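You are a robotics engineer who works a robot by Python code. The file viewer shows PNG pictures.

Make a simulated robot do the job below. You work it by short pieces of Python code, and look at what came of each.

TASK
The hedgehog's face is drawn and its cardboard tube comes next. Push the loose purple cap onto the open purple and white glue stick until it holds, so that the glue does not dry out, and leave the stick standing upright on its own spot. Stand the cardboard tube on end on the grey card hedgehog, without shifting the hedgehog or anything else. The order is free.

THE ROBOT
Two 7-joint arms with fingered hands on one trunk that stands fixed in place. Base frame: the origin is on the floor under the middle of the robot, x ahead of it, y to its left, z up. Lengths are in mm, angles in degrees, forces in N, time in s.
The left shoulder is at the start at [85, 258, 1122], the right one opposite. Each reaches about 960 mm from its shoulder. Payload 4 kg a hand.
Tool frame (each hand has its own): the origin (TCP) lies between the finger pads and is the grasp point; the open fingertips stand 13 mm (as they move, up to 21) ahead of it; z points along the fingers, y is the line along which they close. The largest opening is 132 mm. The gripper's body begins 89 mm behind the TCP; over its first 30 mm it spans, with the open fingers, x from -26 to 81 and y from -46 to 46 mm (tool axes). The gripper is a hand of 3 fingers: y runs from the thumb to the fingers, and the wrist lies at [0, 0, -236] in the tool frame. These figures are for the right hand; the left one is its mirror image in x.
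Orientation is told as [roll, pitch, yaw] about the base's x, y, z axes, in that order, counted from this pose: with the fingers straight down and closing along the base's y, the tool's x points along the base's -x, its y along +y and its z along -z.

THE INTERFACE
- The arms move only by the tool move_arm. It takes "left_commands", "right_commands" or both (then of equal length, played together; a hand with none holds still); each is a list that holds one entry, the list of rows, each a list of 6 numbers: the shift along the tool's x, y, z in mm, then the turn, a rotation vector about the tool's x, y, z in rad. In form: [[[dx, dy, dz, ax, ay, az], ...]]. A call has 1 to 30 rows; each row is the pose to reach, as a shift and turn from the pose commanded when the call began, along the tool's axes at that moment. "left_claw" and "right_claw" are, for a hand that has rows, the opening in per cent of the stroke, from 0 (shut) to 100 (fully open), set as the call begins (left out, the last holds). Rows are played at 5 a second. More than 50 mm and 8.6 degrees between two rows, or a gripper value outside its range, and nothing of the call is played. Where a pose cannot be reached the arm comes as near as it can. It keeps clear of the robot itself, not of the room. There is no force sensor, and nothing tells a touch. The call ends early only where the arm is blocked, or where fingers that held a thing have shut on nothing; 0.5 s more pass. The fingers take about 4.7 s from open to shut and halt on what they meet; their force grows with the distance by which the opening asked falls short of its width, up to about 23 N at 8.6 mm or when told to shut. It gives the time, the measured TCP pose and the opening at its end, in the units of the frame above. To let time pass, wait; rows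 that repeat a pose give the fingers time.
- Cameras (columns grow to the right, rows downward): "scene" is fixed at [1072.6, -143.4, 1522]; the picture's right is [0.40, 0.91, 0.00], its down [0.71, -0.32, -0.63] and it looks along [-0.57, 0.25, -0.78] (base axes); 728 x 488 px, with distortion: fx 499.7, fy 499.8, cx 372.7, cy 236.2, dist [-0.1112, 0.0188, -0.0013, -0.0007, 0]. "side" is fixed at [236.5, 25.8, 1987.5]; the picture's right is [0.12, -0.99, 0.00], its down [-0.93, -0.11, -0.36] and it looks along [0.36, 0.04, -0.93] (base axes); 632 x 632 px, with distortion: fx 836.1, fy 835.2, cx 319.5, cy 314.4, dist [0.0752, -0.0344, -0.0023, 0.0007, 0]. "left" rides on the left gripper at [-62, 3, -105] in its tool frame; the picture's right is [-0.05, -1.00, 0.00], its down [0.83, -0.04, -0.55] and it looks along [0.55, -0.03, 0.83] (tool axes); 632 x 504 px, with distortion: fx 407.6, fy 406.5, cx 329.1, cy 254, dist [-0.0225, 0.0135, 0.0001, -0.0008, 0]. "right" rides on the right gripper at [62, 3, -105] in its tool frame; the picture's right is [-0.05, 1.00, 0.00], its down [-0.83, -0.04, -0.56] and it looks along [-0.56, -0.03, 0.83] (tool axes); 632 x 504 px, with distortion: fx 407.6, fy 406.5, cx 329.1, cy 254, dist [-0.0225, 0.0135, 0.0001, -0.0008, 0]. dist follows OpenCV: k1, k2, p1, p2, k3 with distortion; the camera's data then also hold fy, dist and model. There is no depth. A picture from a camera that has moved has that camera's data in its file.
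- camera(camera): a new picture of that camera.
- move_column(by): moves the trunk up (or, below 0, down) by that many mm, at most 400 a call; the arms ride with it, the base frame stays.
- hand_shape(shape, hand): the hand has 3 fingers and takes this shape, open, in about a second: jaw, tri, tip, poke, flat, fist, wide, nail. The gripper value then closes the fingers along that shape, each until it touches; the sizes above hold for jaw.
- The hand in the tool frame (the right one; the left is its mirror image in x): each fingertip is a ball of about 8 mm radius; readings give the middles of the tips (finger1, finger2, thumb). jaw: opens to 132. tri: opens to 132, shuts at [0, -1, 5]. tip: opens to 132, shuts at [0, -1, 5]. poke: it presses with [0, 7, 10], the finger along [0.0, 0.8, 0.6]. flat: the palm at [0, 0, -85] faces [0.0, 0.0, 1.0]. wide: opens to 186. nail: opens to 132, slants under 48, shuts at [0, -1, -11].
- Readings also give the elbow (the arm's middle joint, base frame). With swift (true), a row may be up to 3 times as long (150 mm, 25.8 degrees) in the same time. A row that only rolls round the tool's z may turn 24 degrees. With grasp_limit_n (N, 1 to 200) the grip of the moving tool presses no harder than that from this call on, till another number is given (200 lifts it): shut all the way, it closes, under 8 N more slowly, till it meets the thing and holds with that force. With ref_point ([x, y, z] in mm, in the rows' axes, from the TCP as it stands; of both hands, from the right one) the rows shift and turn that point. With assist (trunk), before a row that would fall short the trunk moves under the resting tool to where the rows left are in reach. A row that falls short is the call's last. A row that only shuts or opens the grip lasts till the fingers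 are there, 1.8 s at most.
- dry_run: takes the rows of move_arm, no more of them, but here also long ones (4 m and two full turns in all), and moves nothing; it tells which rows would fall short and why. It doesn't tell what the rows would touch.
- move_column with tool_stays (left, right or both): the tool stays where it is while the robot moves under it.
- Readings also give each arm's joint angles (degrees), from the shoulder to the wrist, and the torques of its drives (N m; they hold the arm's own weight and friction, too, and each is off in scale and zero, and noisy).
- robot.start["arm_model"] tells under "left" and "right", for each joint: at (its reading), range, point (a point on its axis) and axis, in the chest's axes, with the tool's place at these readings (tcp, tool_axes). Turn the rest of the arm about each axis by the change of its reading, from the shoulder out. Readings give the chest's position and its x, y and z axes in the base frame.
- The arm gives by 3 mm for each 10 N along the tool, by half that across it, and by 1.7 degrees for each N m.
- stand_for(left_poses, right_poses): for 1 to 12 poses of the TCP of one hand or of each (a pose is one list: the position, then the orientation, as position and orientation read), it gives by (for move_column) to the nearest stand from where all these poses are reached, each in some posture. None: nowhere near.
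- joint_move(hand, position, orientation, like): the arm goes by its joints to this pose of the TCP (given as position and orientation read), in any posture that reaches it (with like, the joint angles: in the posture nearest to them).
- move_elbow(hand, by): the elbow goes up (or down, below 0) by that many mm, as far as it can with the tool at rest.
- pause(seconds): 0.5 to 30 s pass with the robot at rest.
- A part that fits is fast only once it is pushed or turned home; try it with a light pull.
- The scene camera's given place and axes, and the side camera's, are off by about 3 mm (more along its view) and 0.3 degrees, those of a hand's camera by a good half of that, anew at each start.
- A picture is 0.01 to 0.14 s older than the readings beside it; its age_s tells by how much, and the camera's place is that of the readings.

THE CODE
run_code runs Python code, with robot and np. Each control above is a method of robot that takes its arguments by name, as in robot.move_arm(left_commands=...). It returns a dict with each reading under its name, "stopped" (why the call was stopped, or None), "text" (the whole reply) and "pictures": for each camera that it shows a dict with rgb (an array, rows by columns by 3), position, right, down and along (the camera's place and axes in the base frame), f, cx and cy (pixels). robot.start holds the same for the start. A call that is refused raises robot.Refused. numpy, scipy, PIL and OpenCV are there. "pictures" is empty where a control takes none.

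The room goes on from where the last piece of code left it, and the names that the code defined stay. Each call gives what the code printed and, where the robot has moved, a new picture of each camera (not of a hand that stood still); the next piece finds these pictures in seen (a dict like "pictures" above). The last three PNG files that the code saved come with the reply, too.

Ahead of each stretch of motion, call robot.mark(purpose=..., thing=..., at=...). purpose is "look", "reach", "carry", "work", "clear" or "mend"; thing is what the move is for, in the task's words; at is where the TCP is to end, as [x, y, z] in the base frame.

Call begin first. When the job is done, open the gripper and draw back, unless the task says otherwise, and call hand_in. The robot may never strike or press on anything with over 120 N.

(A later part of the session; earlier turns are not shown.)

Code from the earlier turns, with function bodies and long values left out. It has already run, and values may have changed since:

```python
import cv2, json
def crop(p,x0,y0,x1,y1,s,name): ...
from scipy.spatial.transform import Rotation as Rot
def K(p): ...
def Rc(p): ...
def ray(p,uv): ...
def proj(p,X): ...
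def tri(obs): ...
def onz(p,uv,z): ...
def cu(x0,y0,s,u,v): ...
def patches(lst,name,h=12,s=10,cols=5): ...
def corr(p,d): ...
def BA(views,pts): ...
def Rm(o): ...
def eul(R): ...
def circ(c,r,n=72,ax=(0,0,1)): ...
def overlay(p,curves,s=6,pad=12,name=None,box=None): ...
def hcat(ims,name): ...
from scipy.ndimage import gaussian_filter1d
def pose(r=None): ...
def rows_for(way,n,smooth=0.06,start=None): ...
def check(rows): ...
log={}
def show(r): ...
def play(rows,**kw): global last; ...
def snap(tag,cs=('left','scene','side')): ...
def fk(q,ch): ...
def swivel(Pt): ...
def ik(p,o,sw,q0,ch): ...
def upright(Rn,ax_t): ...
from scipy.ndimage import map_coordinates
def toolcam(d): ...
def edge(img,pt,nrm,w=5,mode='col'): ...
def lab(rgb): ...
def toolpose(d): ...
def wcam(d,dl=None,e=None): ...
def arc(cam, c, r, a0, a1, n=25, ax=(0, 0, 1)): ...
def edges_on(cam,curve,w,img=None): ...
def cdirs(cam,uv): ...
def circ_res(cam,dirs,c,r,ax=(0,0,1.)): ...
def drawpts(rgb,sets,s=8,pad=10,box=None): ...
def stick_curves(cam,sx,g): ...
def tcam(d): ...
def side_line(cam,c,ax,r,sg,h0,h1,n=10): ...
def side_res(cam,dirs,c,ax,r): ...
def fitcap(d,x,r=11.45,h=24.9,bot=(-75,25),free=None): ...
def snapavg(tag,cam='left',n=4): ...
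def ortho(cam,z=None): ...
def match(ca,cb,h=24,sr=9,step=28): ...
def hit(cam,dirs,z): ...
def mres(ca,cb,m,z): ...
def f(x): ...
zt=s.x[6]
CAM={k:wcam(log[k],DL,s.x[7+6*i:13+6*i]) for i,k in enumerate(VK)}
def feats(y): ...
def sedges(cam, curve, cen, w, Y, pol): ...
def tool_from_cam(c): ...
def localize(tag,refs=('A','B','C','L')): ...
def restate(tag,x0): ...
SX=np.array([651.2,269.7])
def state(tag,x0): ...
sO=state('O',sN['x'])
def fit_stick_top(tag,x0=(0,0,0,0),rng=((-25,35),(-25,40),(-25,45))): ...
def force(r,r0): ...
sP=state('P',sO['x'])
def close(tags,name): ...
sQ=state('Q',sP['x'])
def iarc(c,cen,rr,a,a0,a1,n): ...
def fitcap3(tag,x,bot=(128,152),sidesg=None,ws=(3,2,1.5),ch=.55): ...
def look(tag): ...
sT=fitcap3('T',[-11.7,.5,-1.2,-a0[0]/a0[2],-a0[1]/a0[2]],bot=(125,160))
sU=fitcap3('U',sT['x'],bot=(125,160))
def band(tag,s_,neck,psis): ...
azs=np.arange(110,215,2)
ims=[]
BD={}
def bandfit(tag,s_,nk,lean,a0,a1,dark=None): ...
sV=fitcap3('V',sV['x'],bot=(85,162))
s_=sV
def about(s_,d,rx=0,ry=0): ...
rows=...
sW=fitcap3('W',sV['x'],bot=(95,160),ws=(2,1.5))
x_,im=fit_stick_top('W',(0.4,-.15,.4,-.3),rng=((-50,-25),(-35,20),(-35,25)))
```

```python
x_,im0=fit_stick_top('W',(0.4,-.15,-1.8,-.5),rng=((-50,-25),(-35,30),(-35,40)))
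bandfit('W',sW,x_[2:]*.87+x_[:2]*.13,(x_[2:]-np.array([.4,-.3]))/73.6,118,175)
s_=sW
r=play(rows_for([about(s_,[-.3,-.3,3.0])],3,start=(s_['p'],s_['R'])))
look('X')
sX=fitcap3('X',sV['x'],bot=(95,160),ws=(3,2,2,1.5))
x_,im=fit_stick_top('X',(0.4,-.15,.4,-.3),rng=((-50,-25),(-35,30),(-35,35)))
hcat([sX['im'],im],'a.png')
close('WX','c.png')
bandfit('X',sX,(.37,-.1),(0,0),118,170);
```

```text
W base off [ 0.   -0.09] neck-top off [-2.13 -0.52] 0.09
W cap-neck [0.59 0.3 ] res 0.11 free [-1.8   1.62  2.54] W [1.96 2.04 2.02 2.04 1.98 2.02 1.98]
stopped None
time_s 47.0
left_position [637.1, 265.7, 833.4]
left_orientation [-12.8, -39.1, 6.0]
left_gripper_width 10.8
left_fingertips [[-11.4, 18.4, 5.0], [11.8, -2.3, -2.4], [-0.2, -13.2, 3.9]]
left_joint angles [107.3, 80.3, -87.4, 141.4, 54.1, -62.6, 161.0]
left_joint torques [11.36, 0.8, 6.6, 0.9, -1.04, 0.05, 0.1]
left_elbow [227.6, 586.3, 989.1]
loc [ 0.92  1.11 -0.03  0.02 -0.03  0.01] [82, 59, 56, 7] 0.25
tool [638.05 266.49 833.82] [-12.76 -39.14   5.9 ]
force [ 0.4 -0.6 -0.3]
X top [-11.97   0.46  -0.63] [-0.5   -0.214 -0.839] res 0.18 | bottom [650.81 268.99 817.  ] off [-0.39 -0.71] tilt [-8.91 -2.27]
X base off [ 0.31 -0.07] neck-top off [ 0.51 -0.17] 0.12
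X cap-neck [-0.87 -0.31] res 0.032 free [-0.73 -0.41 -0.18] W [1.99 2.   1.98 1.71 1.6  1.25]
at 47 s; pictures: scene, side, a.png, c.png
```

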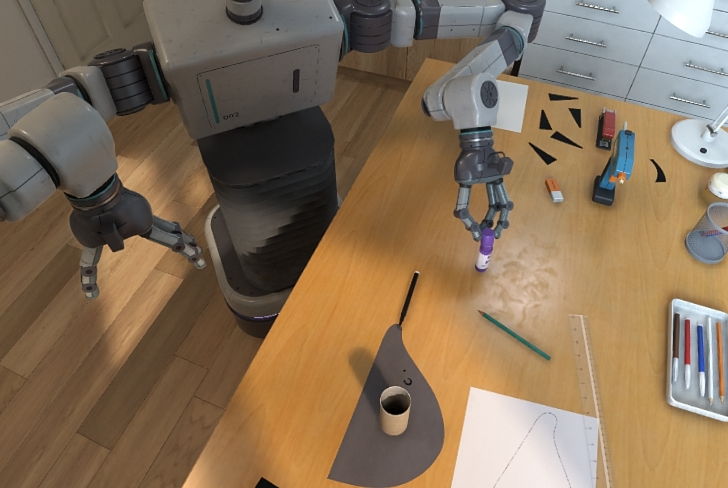

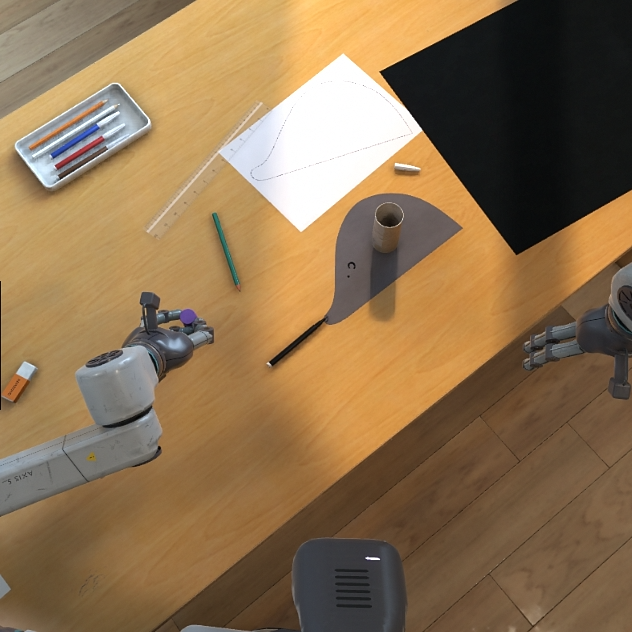

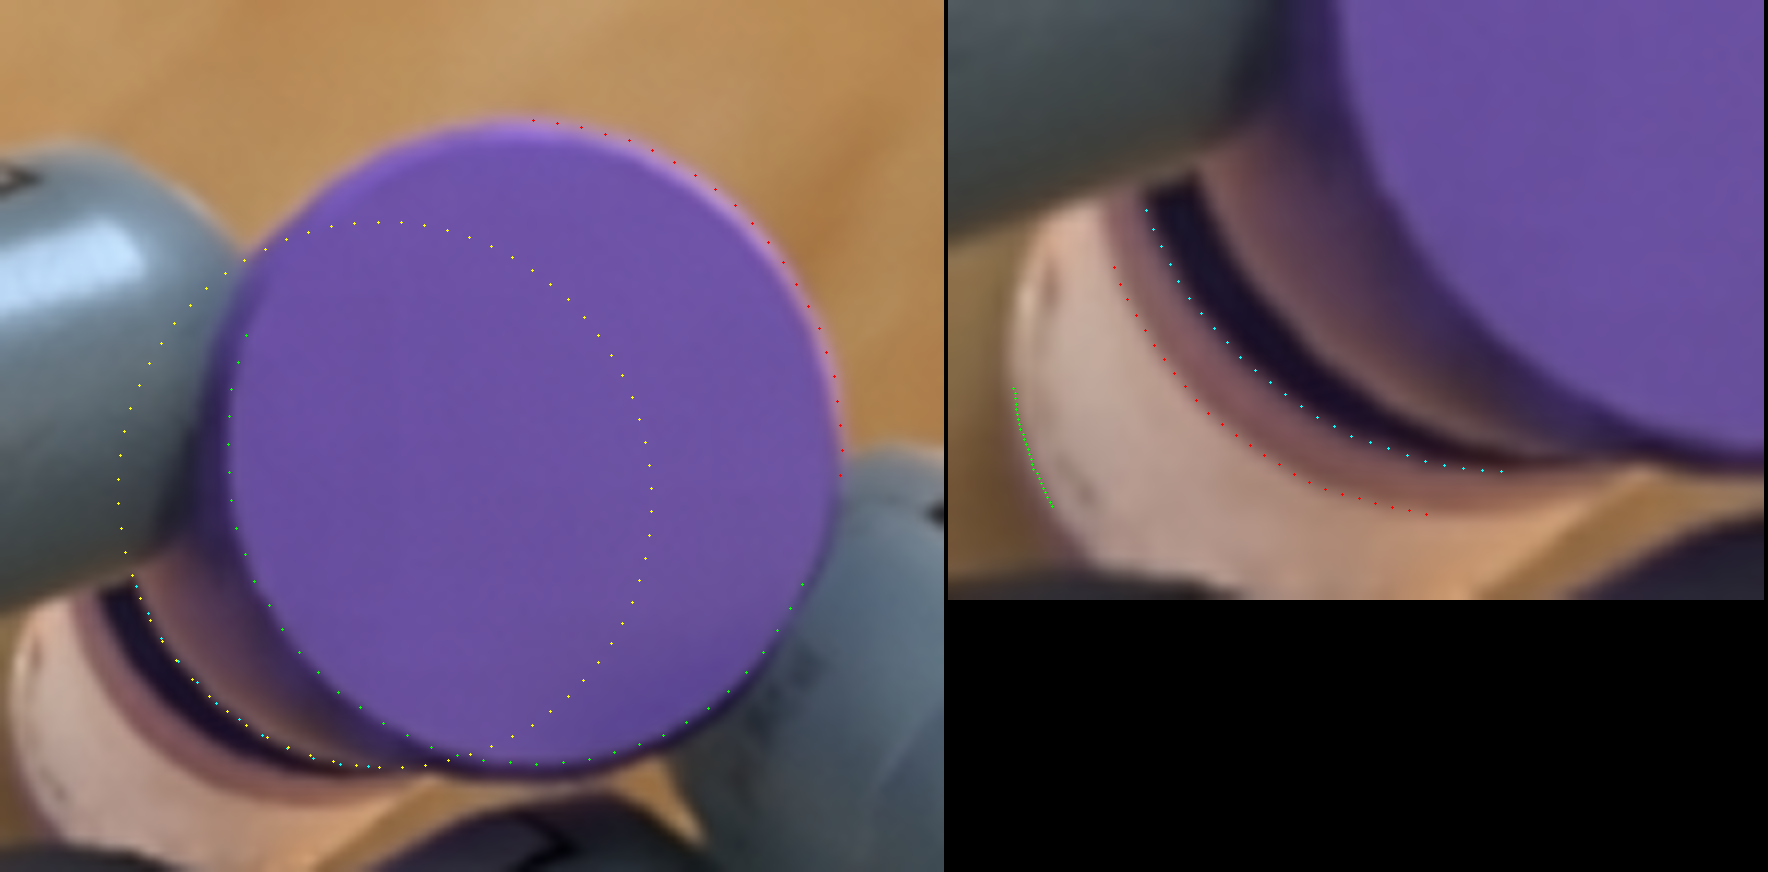

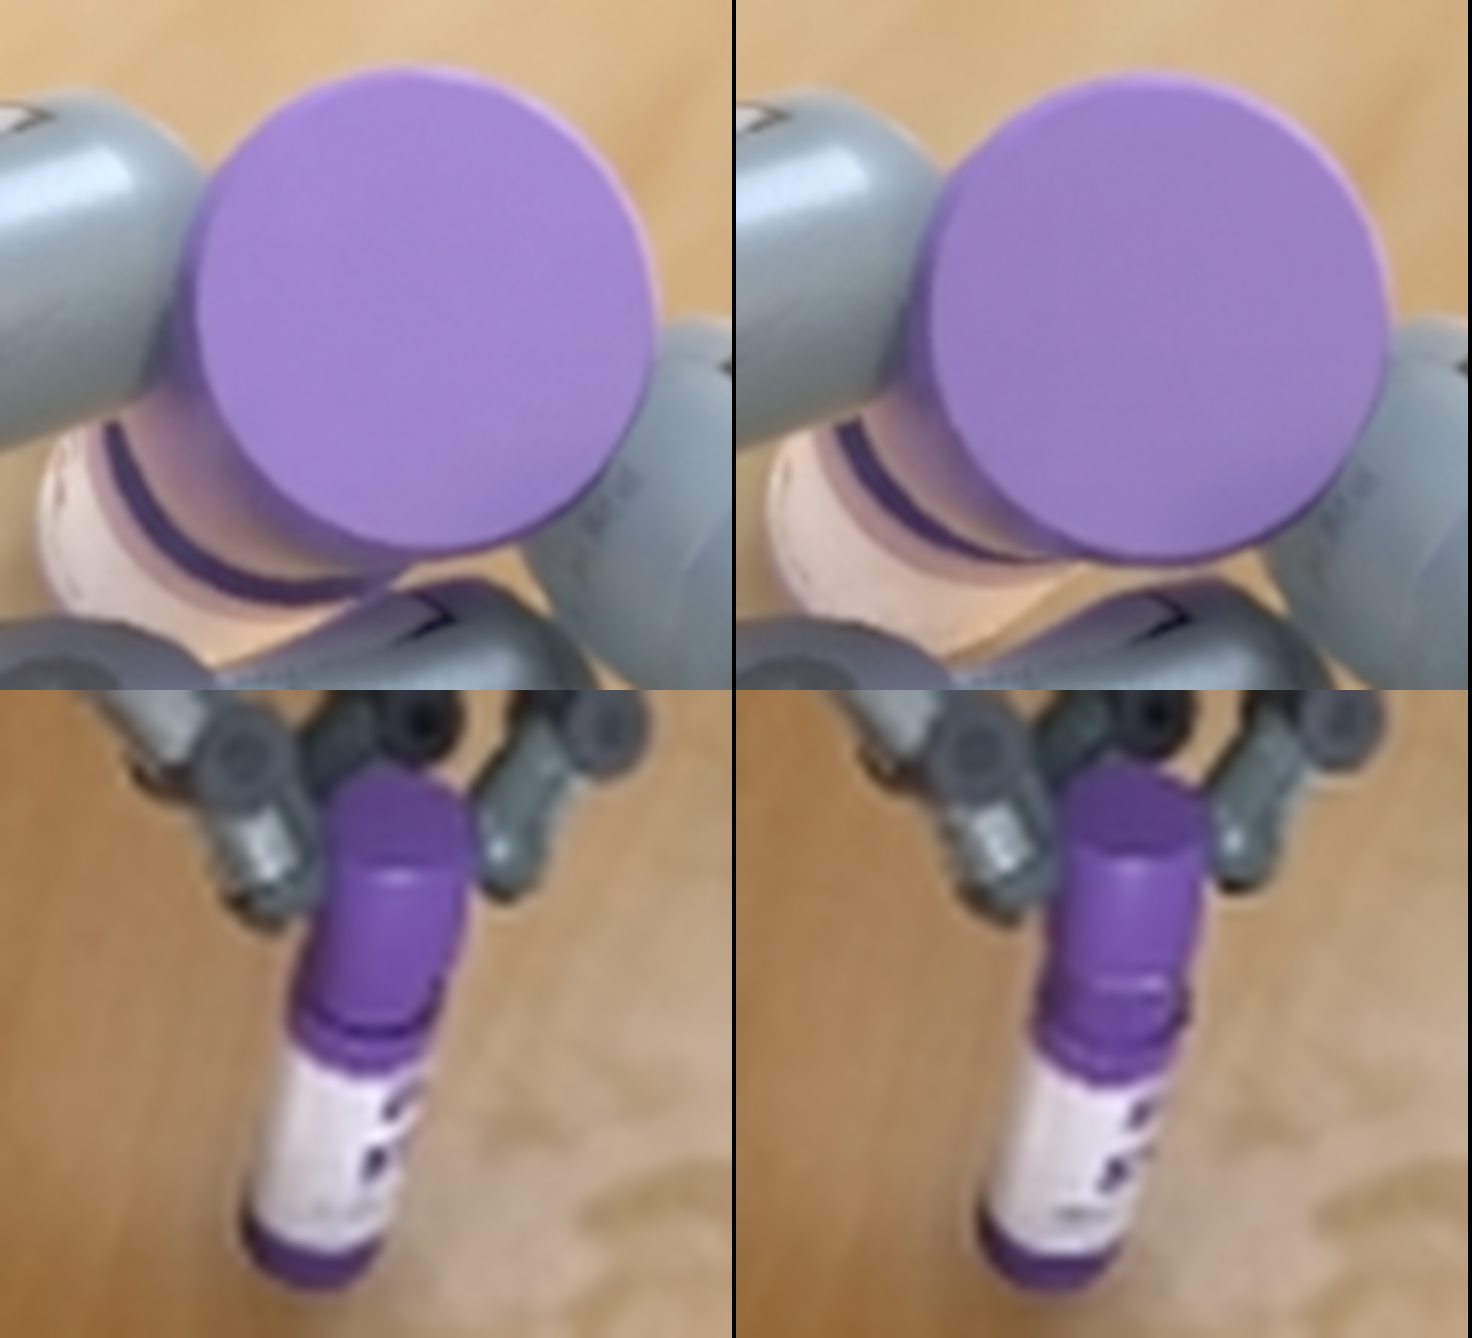

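```python
s_=sX
def seq(s_,L): return np.vstack([rows_for([about(s_,*l)],1,start=(s_['p'],s_['R'])) for l in L])
rows=seq(s_,[([0,.1,-.9],),([0,.15,-1.9],),([.05,.15,-2.35],),([.5,.3,-2.4],),([1.4,.55,-2.35],),([2.3,.8,-2.3],),([2.8,.9,-2.3],)])
r=play(rows)
look('Y')
sY=fitcap3('Y',sX['x'],bot=(95,160),ws=(3,2,2,1.5))
x_,im=fit_stick_top('Y',(0.4,-.15,*(sY['b'][:2]-SX-[.2,.1])),rng=((-50,-28),(-35,30),(-35,35)))
hcat([sY['im'],im],'a.png')
close('XY','c.png')
bandfit('Y',sY,x_[2:]*.87+x_[:2]*.13,(x_[2:]-np.array([.5,-.17]))/73.6,118,170);
```

```text
stopped None
time_s 48.5
left_position [639.7, 266.3, 830.9]
left_orientation [-12.8, -39.1, 6.0]
left_gripper_width 10.8
left_fingertips [[-11.4, 18.4, 5.0], [11.8, -2.3, -2.4], [-0.2, -13.2, 3.9]]
left_joint angles [106.9, 80.0, -87.5, 140.7, 53.8, -62.3, 160.8]
left_joint torques [12.14, 0.85, 6.76, 1.01, -0.98, 0.09, 0.1]
left_elbow [228.1, 586.8, 987.5]
loc [ 1.46  0.38  1.15  0.06 -0.09 -0.06] [79, 58, 56, 7] 0.27
tool [641.54 267.31 831.52] [-12.76 -39.17   5.92]
force [ 1.  -0.4 -0.7]
Y top [-11.98   0.46  -0.61] [-0.509 -0.208 -0.835] res 0.21 | bottom [654.09 269.67 814.65] off [ 2.89 -0.03] tilt [-8.4  -1.95]
Y base off [0.16 0.01] neck-top off [ 2.67 -0.13] 0.13
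Y cap-neck [0.21 0.14] res 0.047 free [-0.33  0.74  1.04] W [1.77 1.96 1.94 2.06 1.95 1.97]
at 49 s; pictures: scene, left, side, a.png, c.png
```

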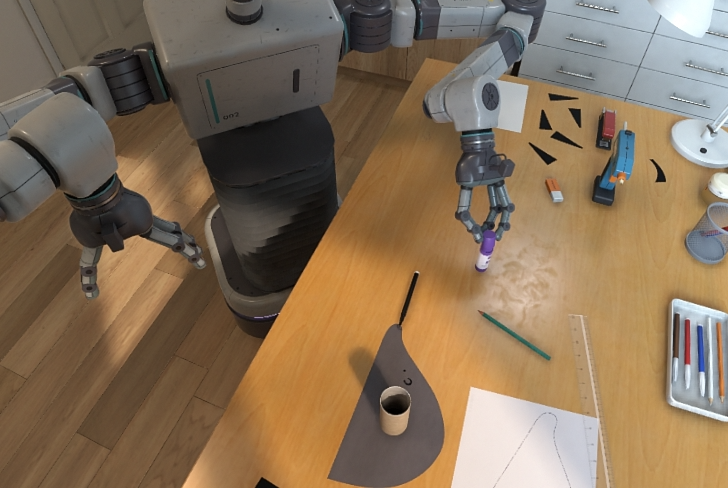

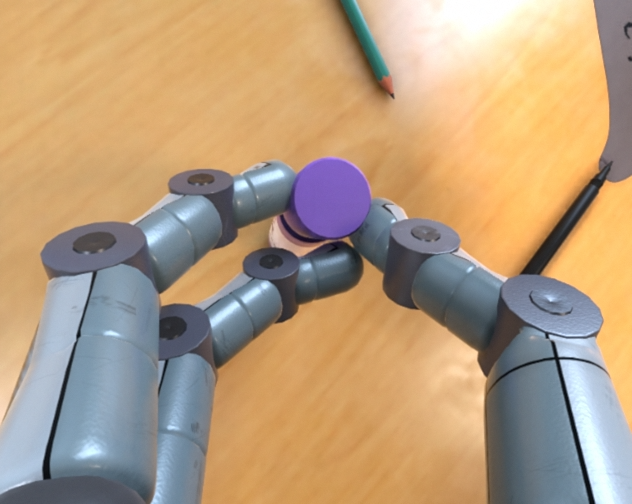

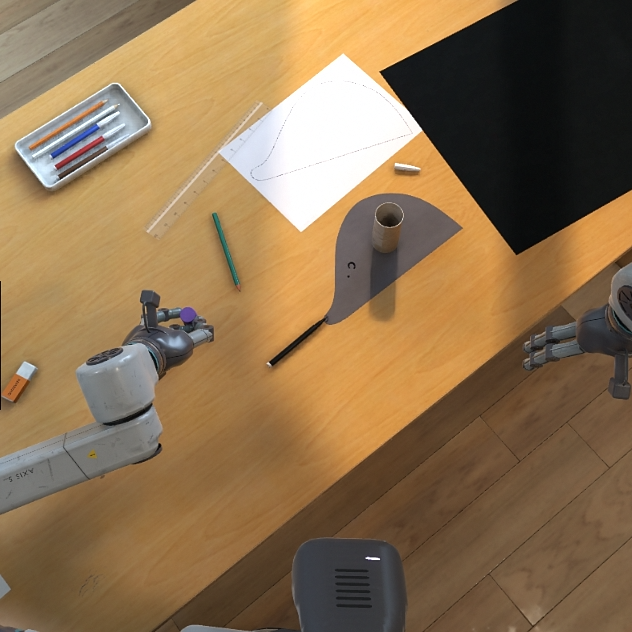

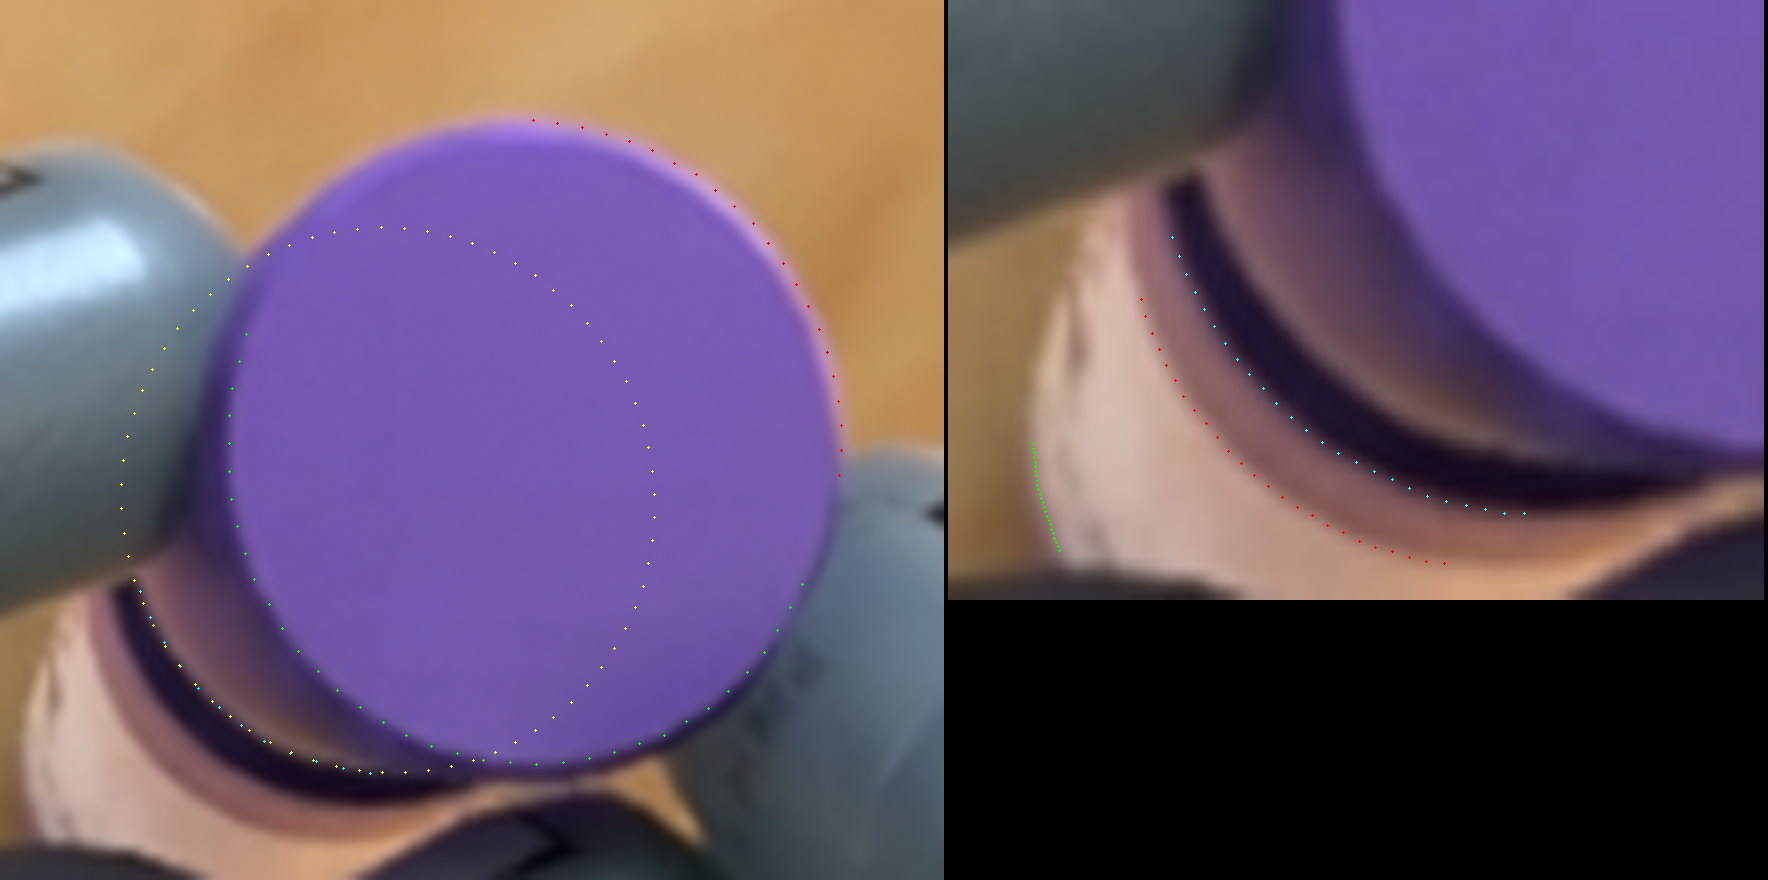

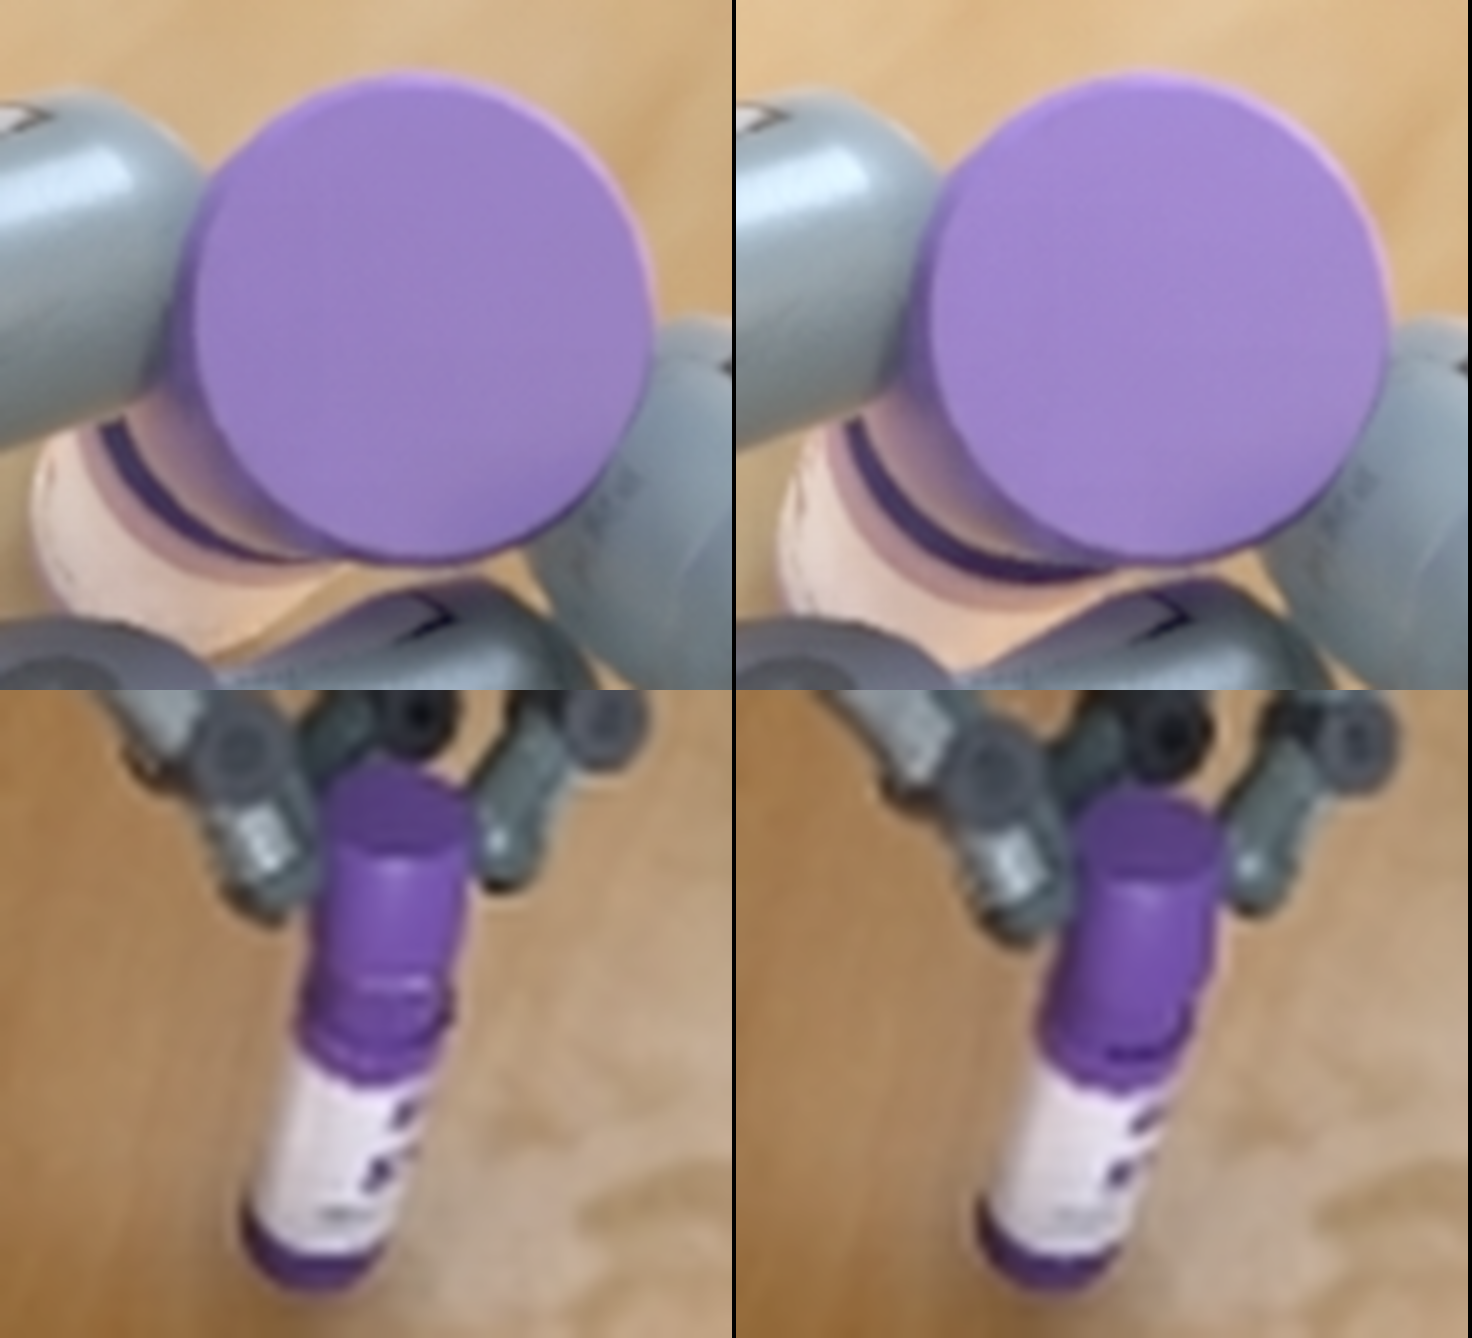

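```python
s_=sY
L=[((0,0,-.2),.3),((0,0,-.45),1.2),((0,0,-.7),2.3),((0,0,-1),3.5),((0,0,-1.4),4.7),((0,0,-1.9),5.8),((-.2,0,-2.5),6.8),((-.7,0,-3.2),7.6),((-1.4,0,-4),8.1),((-1.9,-.1,-4.7),8.3),((-2.1,-.1,-5),8.3)]
robot.mark(purpose='work',thing='purple cap',at=about(s_,[-2.1,-.1,-10],-2,8.3)[0].round(1).tolist())
r=play(seq(s_,[(d_,-2*a/8.3,a) for d_,a in L]))
look('Z')
sZ=fitcap3('Z',sY['x'],bot=(120,160),ws=(3,2,1.5))
hcat([sZ['im']],'a.png')
close('YZ','c.png')
```

```text
stopped None
time_s 50.8
left_position [641.4, 266.4, 828.1]
left_orientation [-13.7, -31.0, 6.4]
left_gripper_width 10.8
left_fingertips [[-11.4, 18.4, 5.0], [11.8, -2.3, -2.4], [-0.2, -13.2, 3.9]]
left_joint angles [109.2, 77.2, -84.9, 136.5, 67.1, -66.4, 156.5]
left_joint torques [12.17, 0.3, 7.06, 1.04, -1.07, 0.25, 0.08]
left_elbow [244.8, 583.3, 992.8]
loc [ 1.1   0.26  0.99  0.03 -0.1   0.01] [82, 49, 47, 11] 0.26
tool [642.52 267.5  828.88] [-13.68 -31.08   6.4 ]
force [-0.1  0.1 -0.7]
Z top [-11.94   0.45  -0.56] [-0.5   -0.215 -0.839] res 0.18 | bottom [652.83 269.5  810.32] off [ 1.63 -0.2 ] tilt [-1.01 -0.73]
at 51 s; pictures: scene, left, side, a.png, c.png
```

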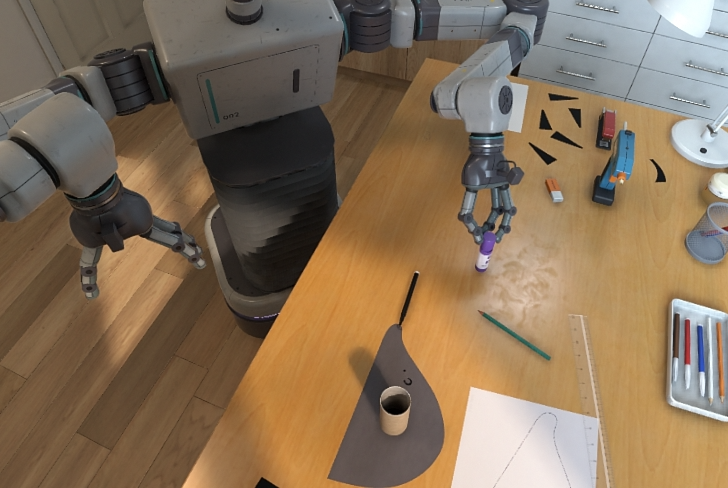

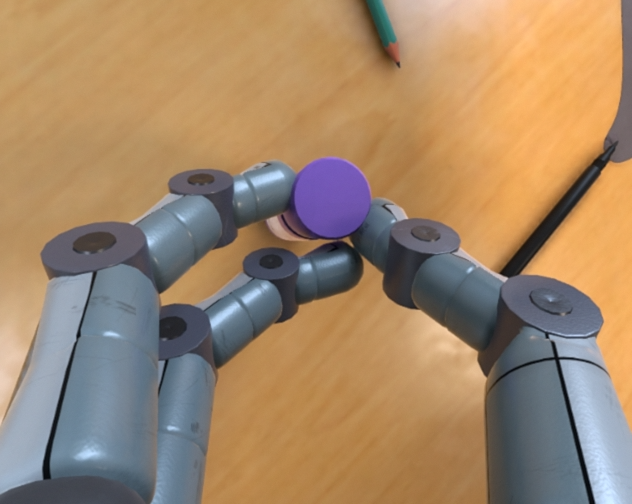

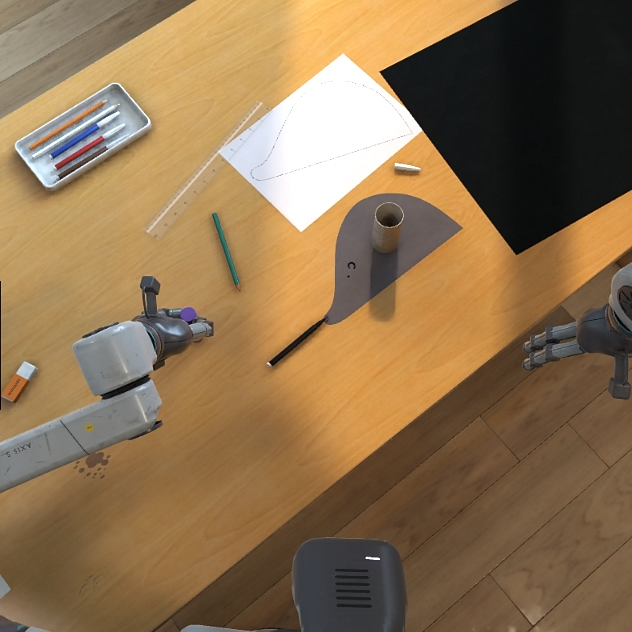

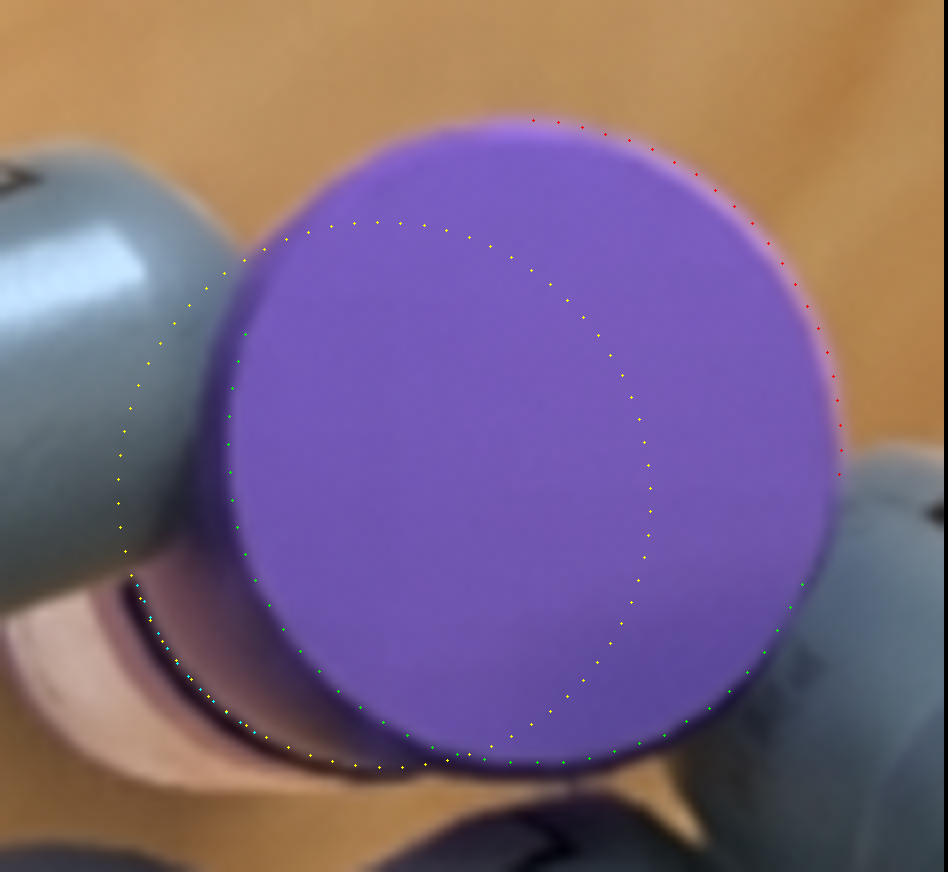

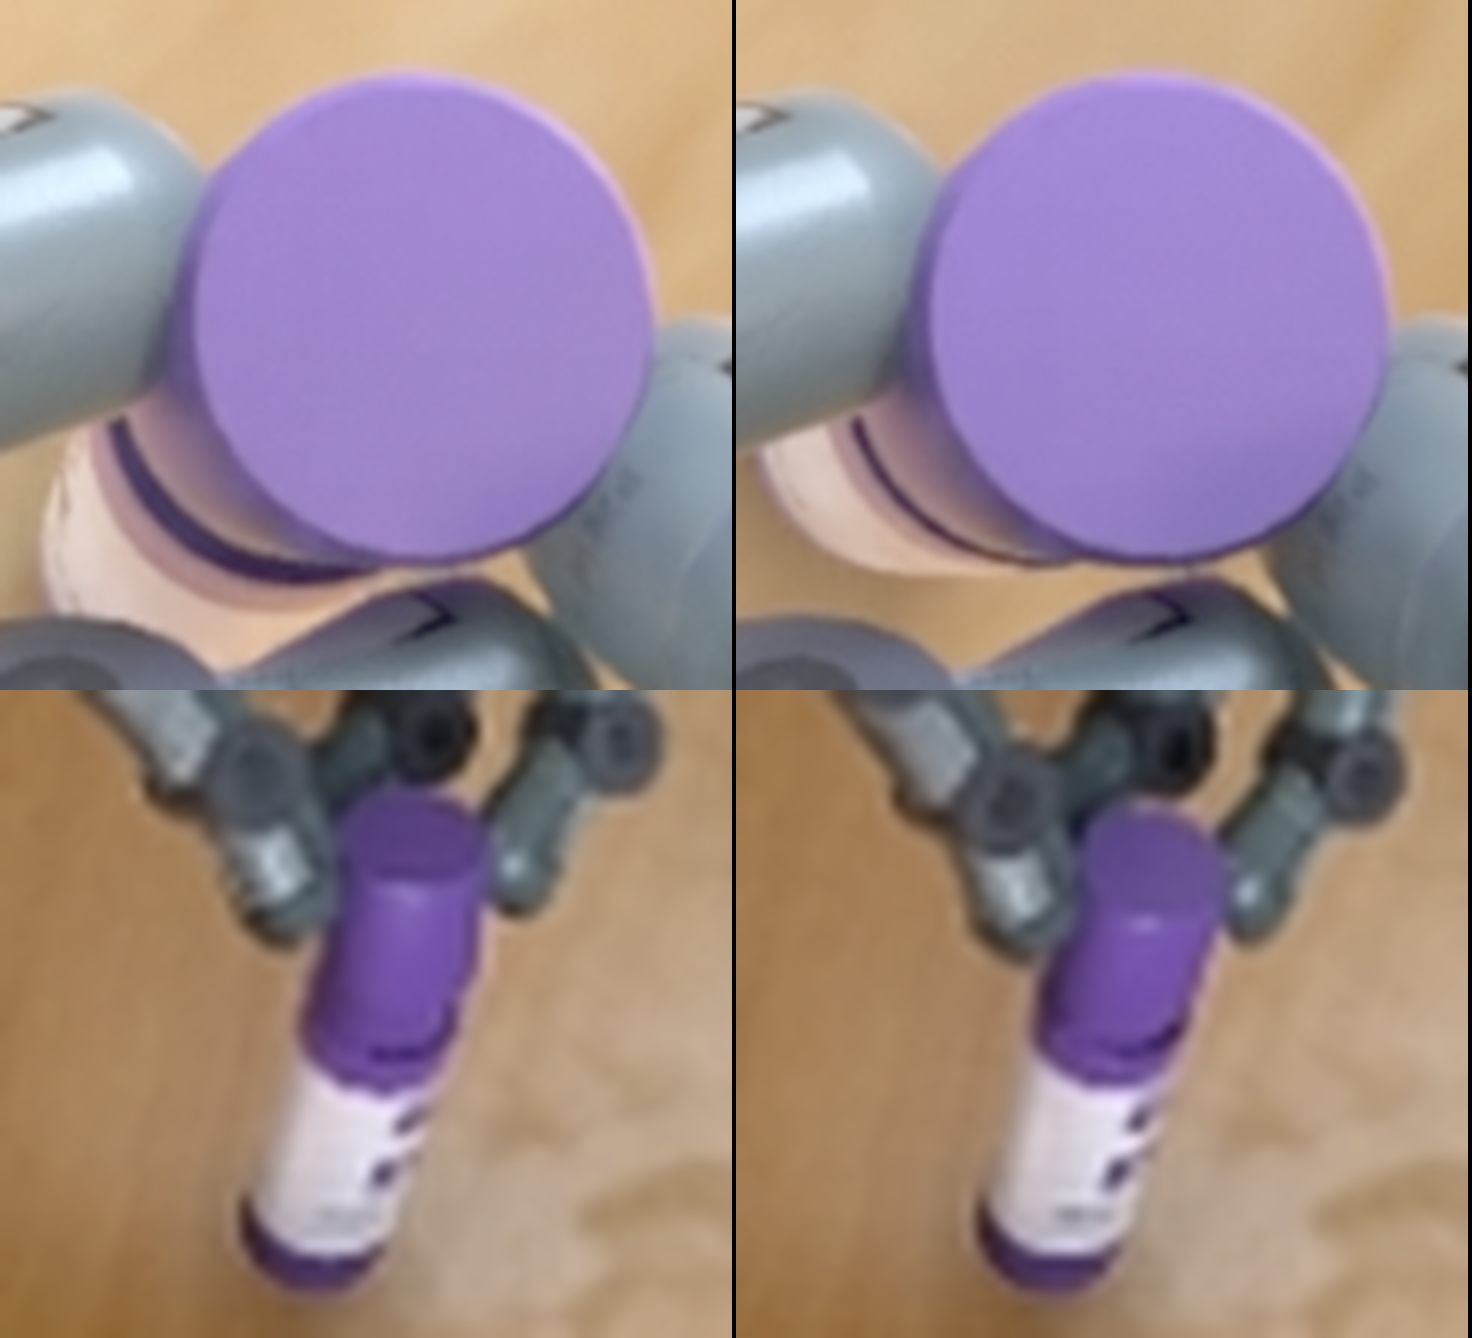

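```python
s_=sZ
r=play(rows_for([about(s_,[-1.0,0,-4],-.5,.8),about(s_,[-.7,.3,-12.5],-.5,.8)],8,start=(s_['p'],s_['R'])))
look('a')
sa=fitcap3('a',sZ['x'],bot=(120,160),ws=(4,2,1.5))
hcat([sa['im']],'a.png')
close('Za','c.png')
```

```text
stopped None
time_s 52.7
left_position [641.9, 267.4, 821.0]
left_orientation [-14.5, -30.5, 6.8]
left_gripper_width 11.0
left_fingertips [[-11.4, 18.4, 5.0], [11.8, -2.3, -2.4], [0.4, -13.6, 3.9]]
left_joint angles [108.1, 77.4, -85.0, 136.1, 67.1, -65.1, 156.2]
left_joint torques [7.77, 0.74, 2.83, 0.18, 0.25, -0.82, 0.01]
left_elbow [238.6, 581.7, 992.2]
loc [ 0.51  0.95  0.17 -0.   -0.09 -0.01] [73, 43, 41, 11] 0.24
tool [642.43 267.97 821.69] [-14.51 -30.57   6.76]
force [-0.5 -0.8  8.6]
a top [-12.32  -0.27  -1.38] [-0.496 -0.23  -0.837] res 0.22 | bottom [652.56 269.59 804.07] off [ 1.36 -0.11] tilt [-0.73 -0.85]
at 53 s; pictures: scene, left, side, a.png, c.png
```

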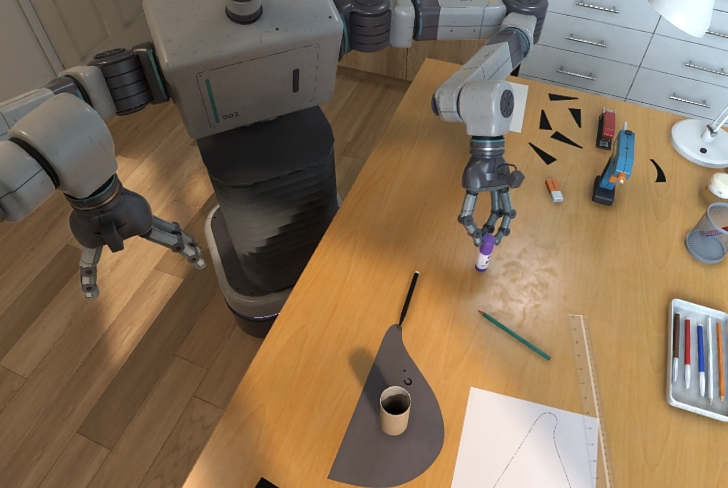

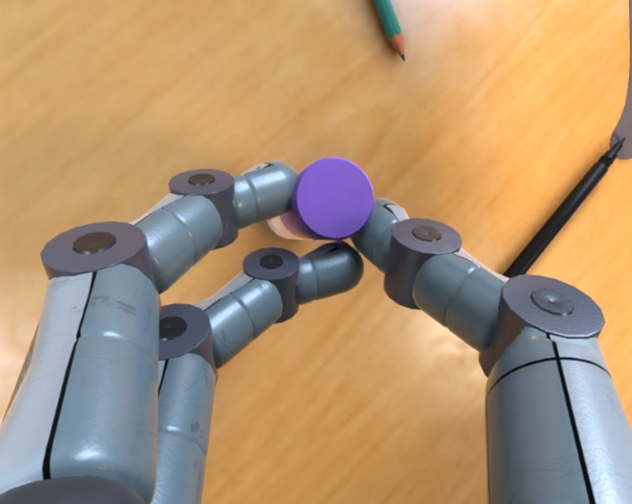

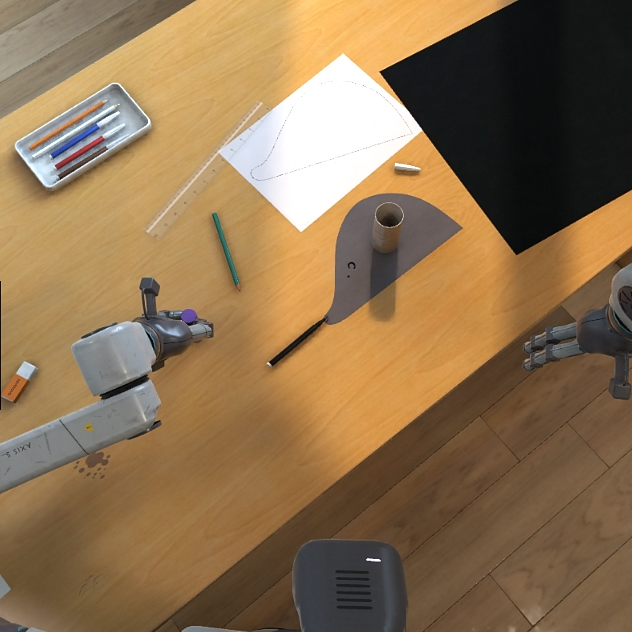

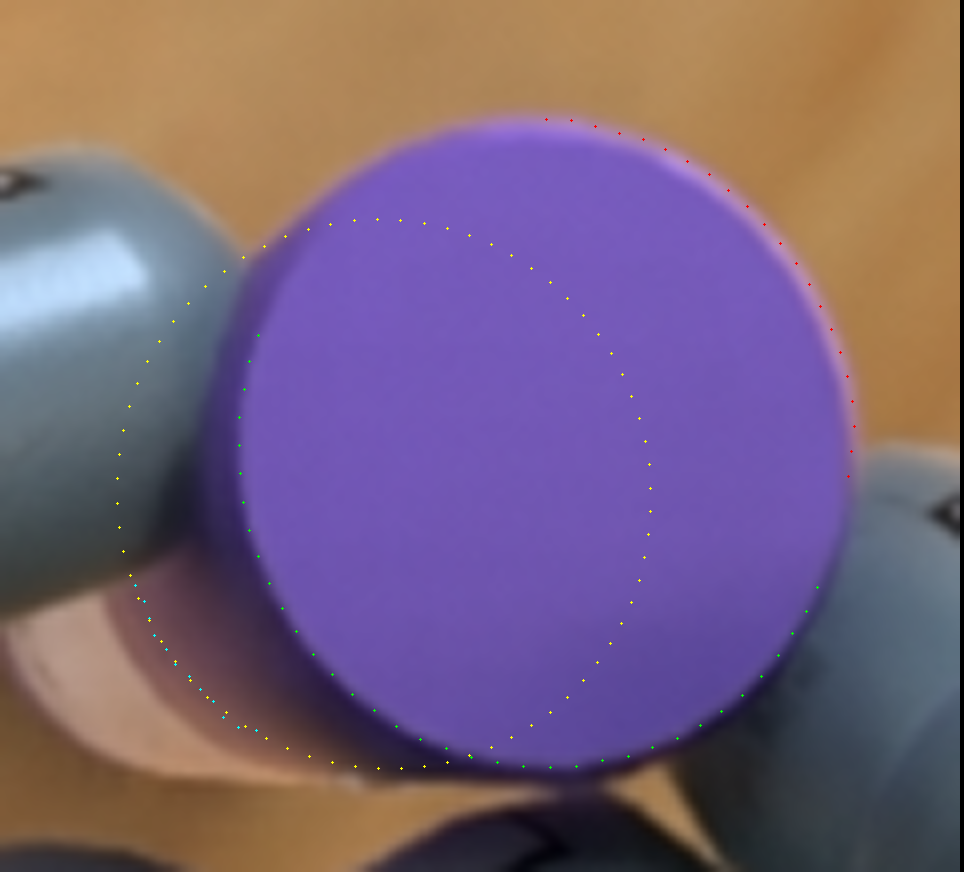

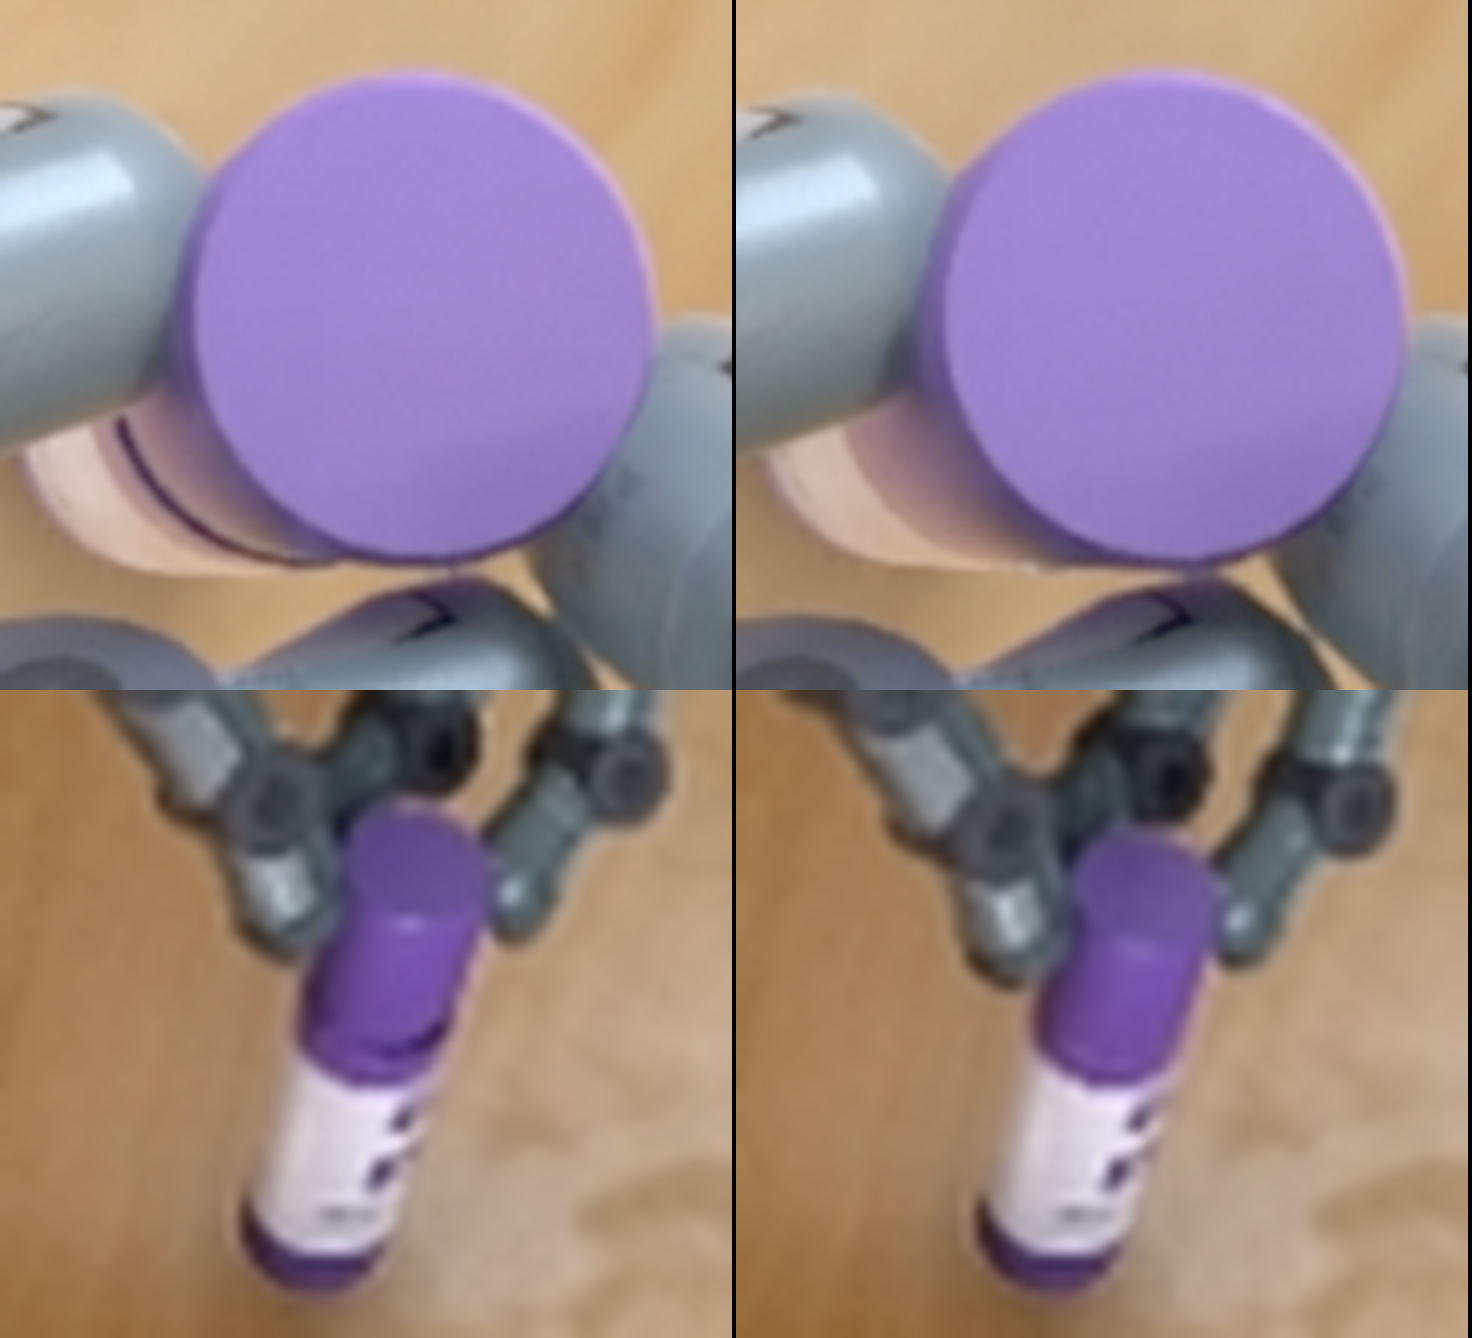

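```python
s_=sa
r=play(seq(s_,[((-.3,0,-1.2),),((-.6,0,-2.7),),((-.7,0,-3.5),)]))
print(force(r,log['Z']['r']))
snap('b0',('left','scene'))
robot.mark(purpose='work',thing='purple cap',at=(s_['p']+[-.7,0,6]).round(1).tolist())
r=play(rows_for([about(s_,[0,-.2,15.2])],7,start=(s_['p'],s_['R'])))
look('b')
sb=fitcap3('b',sZ['x'],bot=(120,160),ws=(4,2,1.5))
close(['b0','b'],'c.png')
```

```text
stopped None
time_s 53.4
left_position [640.7, 267.8, 820.1]
left_orientation [-14.6, -30.8, 6.9]
left_gripper_width 11.5
left_fingertips [[-11.4, 16.9, 4.0], [11.8, -2.3, -2.4], [0.4, -13.6, 3.9]]
left_joint angles [107.7, 77.6, -85.0, 136.2, 66.4, -64.7, 156.4]
left_joint torques [3.98, 0.58, -1.11, 1.48, 1.21, -1.18, 0.13]
left_elbow [241.7, 584.2, 990.8]
[-0.   0.3 15.3]
stopped None
time_s 55.2
left_position [639.3, 269.6, 828.1]
left_orientation [-14.5, -30.0, 6.8]
left_gripper_width 11.5
left_fingertips [[-11.9, 17.9, 5.1], [11.8, -2.3, -2.4], [0.4, -13.6, 3.9]]
left_joint angles [108.6, 77.5, -83.8, 136.2, 68.9, -66.3, 155.9]
left_joint torques [13.01, 0.94, 7.07, 0.61, -1.02, 0.25, 0.04]
left_elbow [240.8, 584.4, 993.0]
loc [ 1.08  0.2   0.58 -0.01 -0.07  0.02] [85, 47, 46, 14] 0.28
tool [640.92 268.91 828.41] [-14.52 -30.07   6.82]
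force [-0.2 -0.1 -0.6]
b top [-12.01  -0.01  -1.04] [-0.476 -0.223 -0.85 ] res 0.34 | bottom [651.4  270.49 810.21] off [0.2  0.79] tilt [-1.58 -0.35]
at 55 s; pictures: scene, left, side, c.png
```

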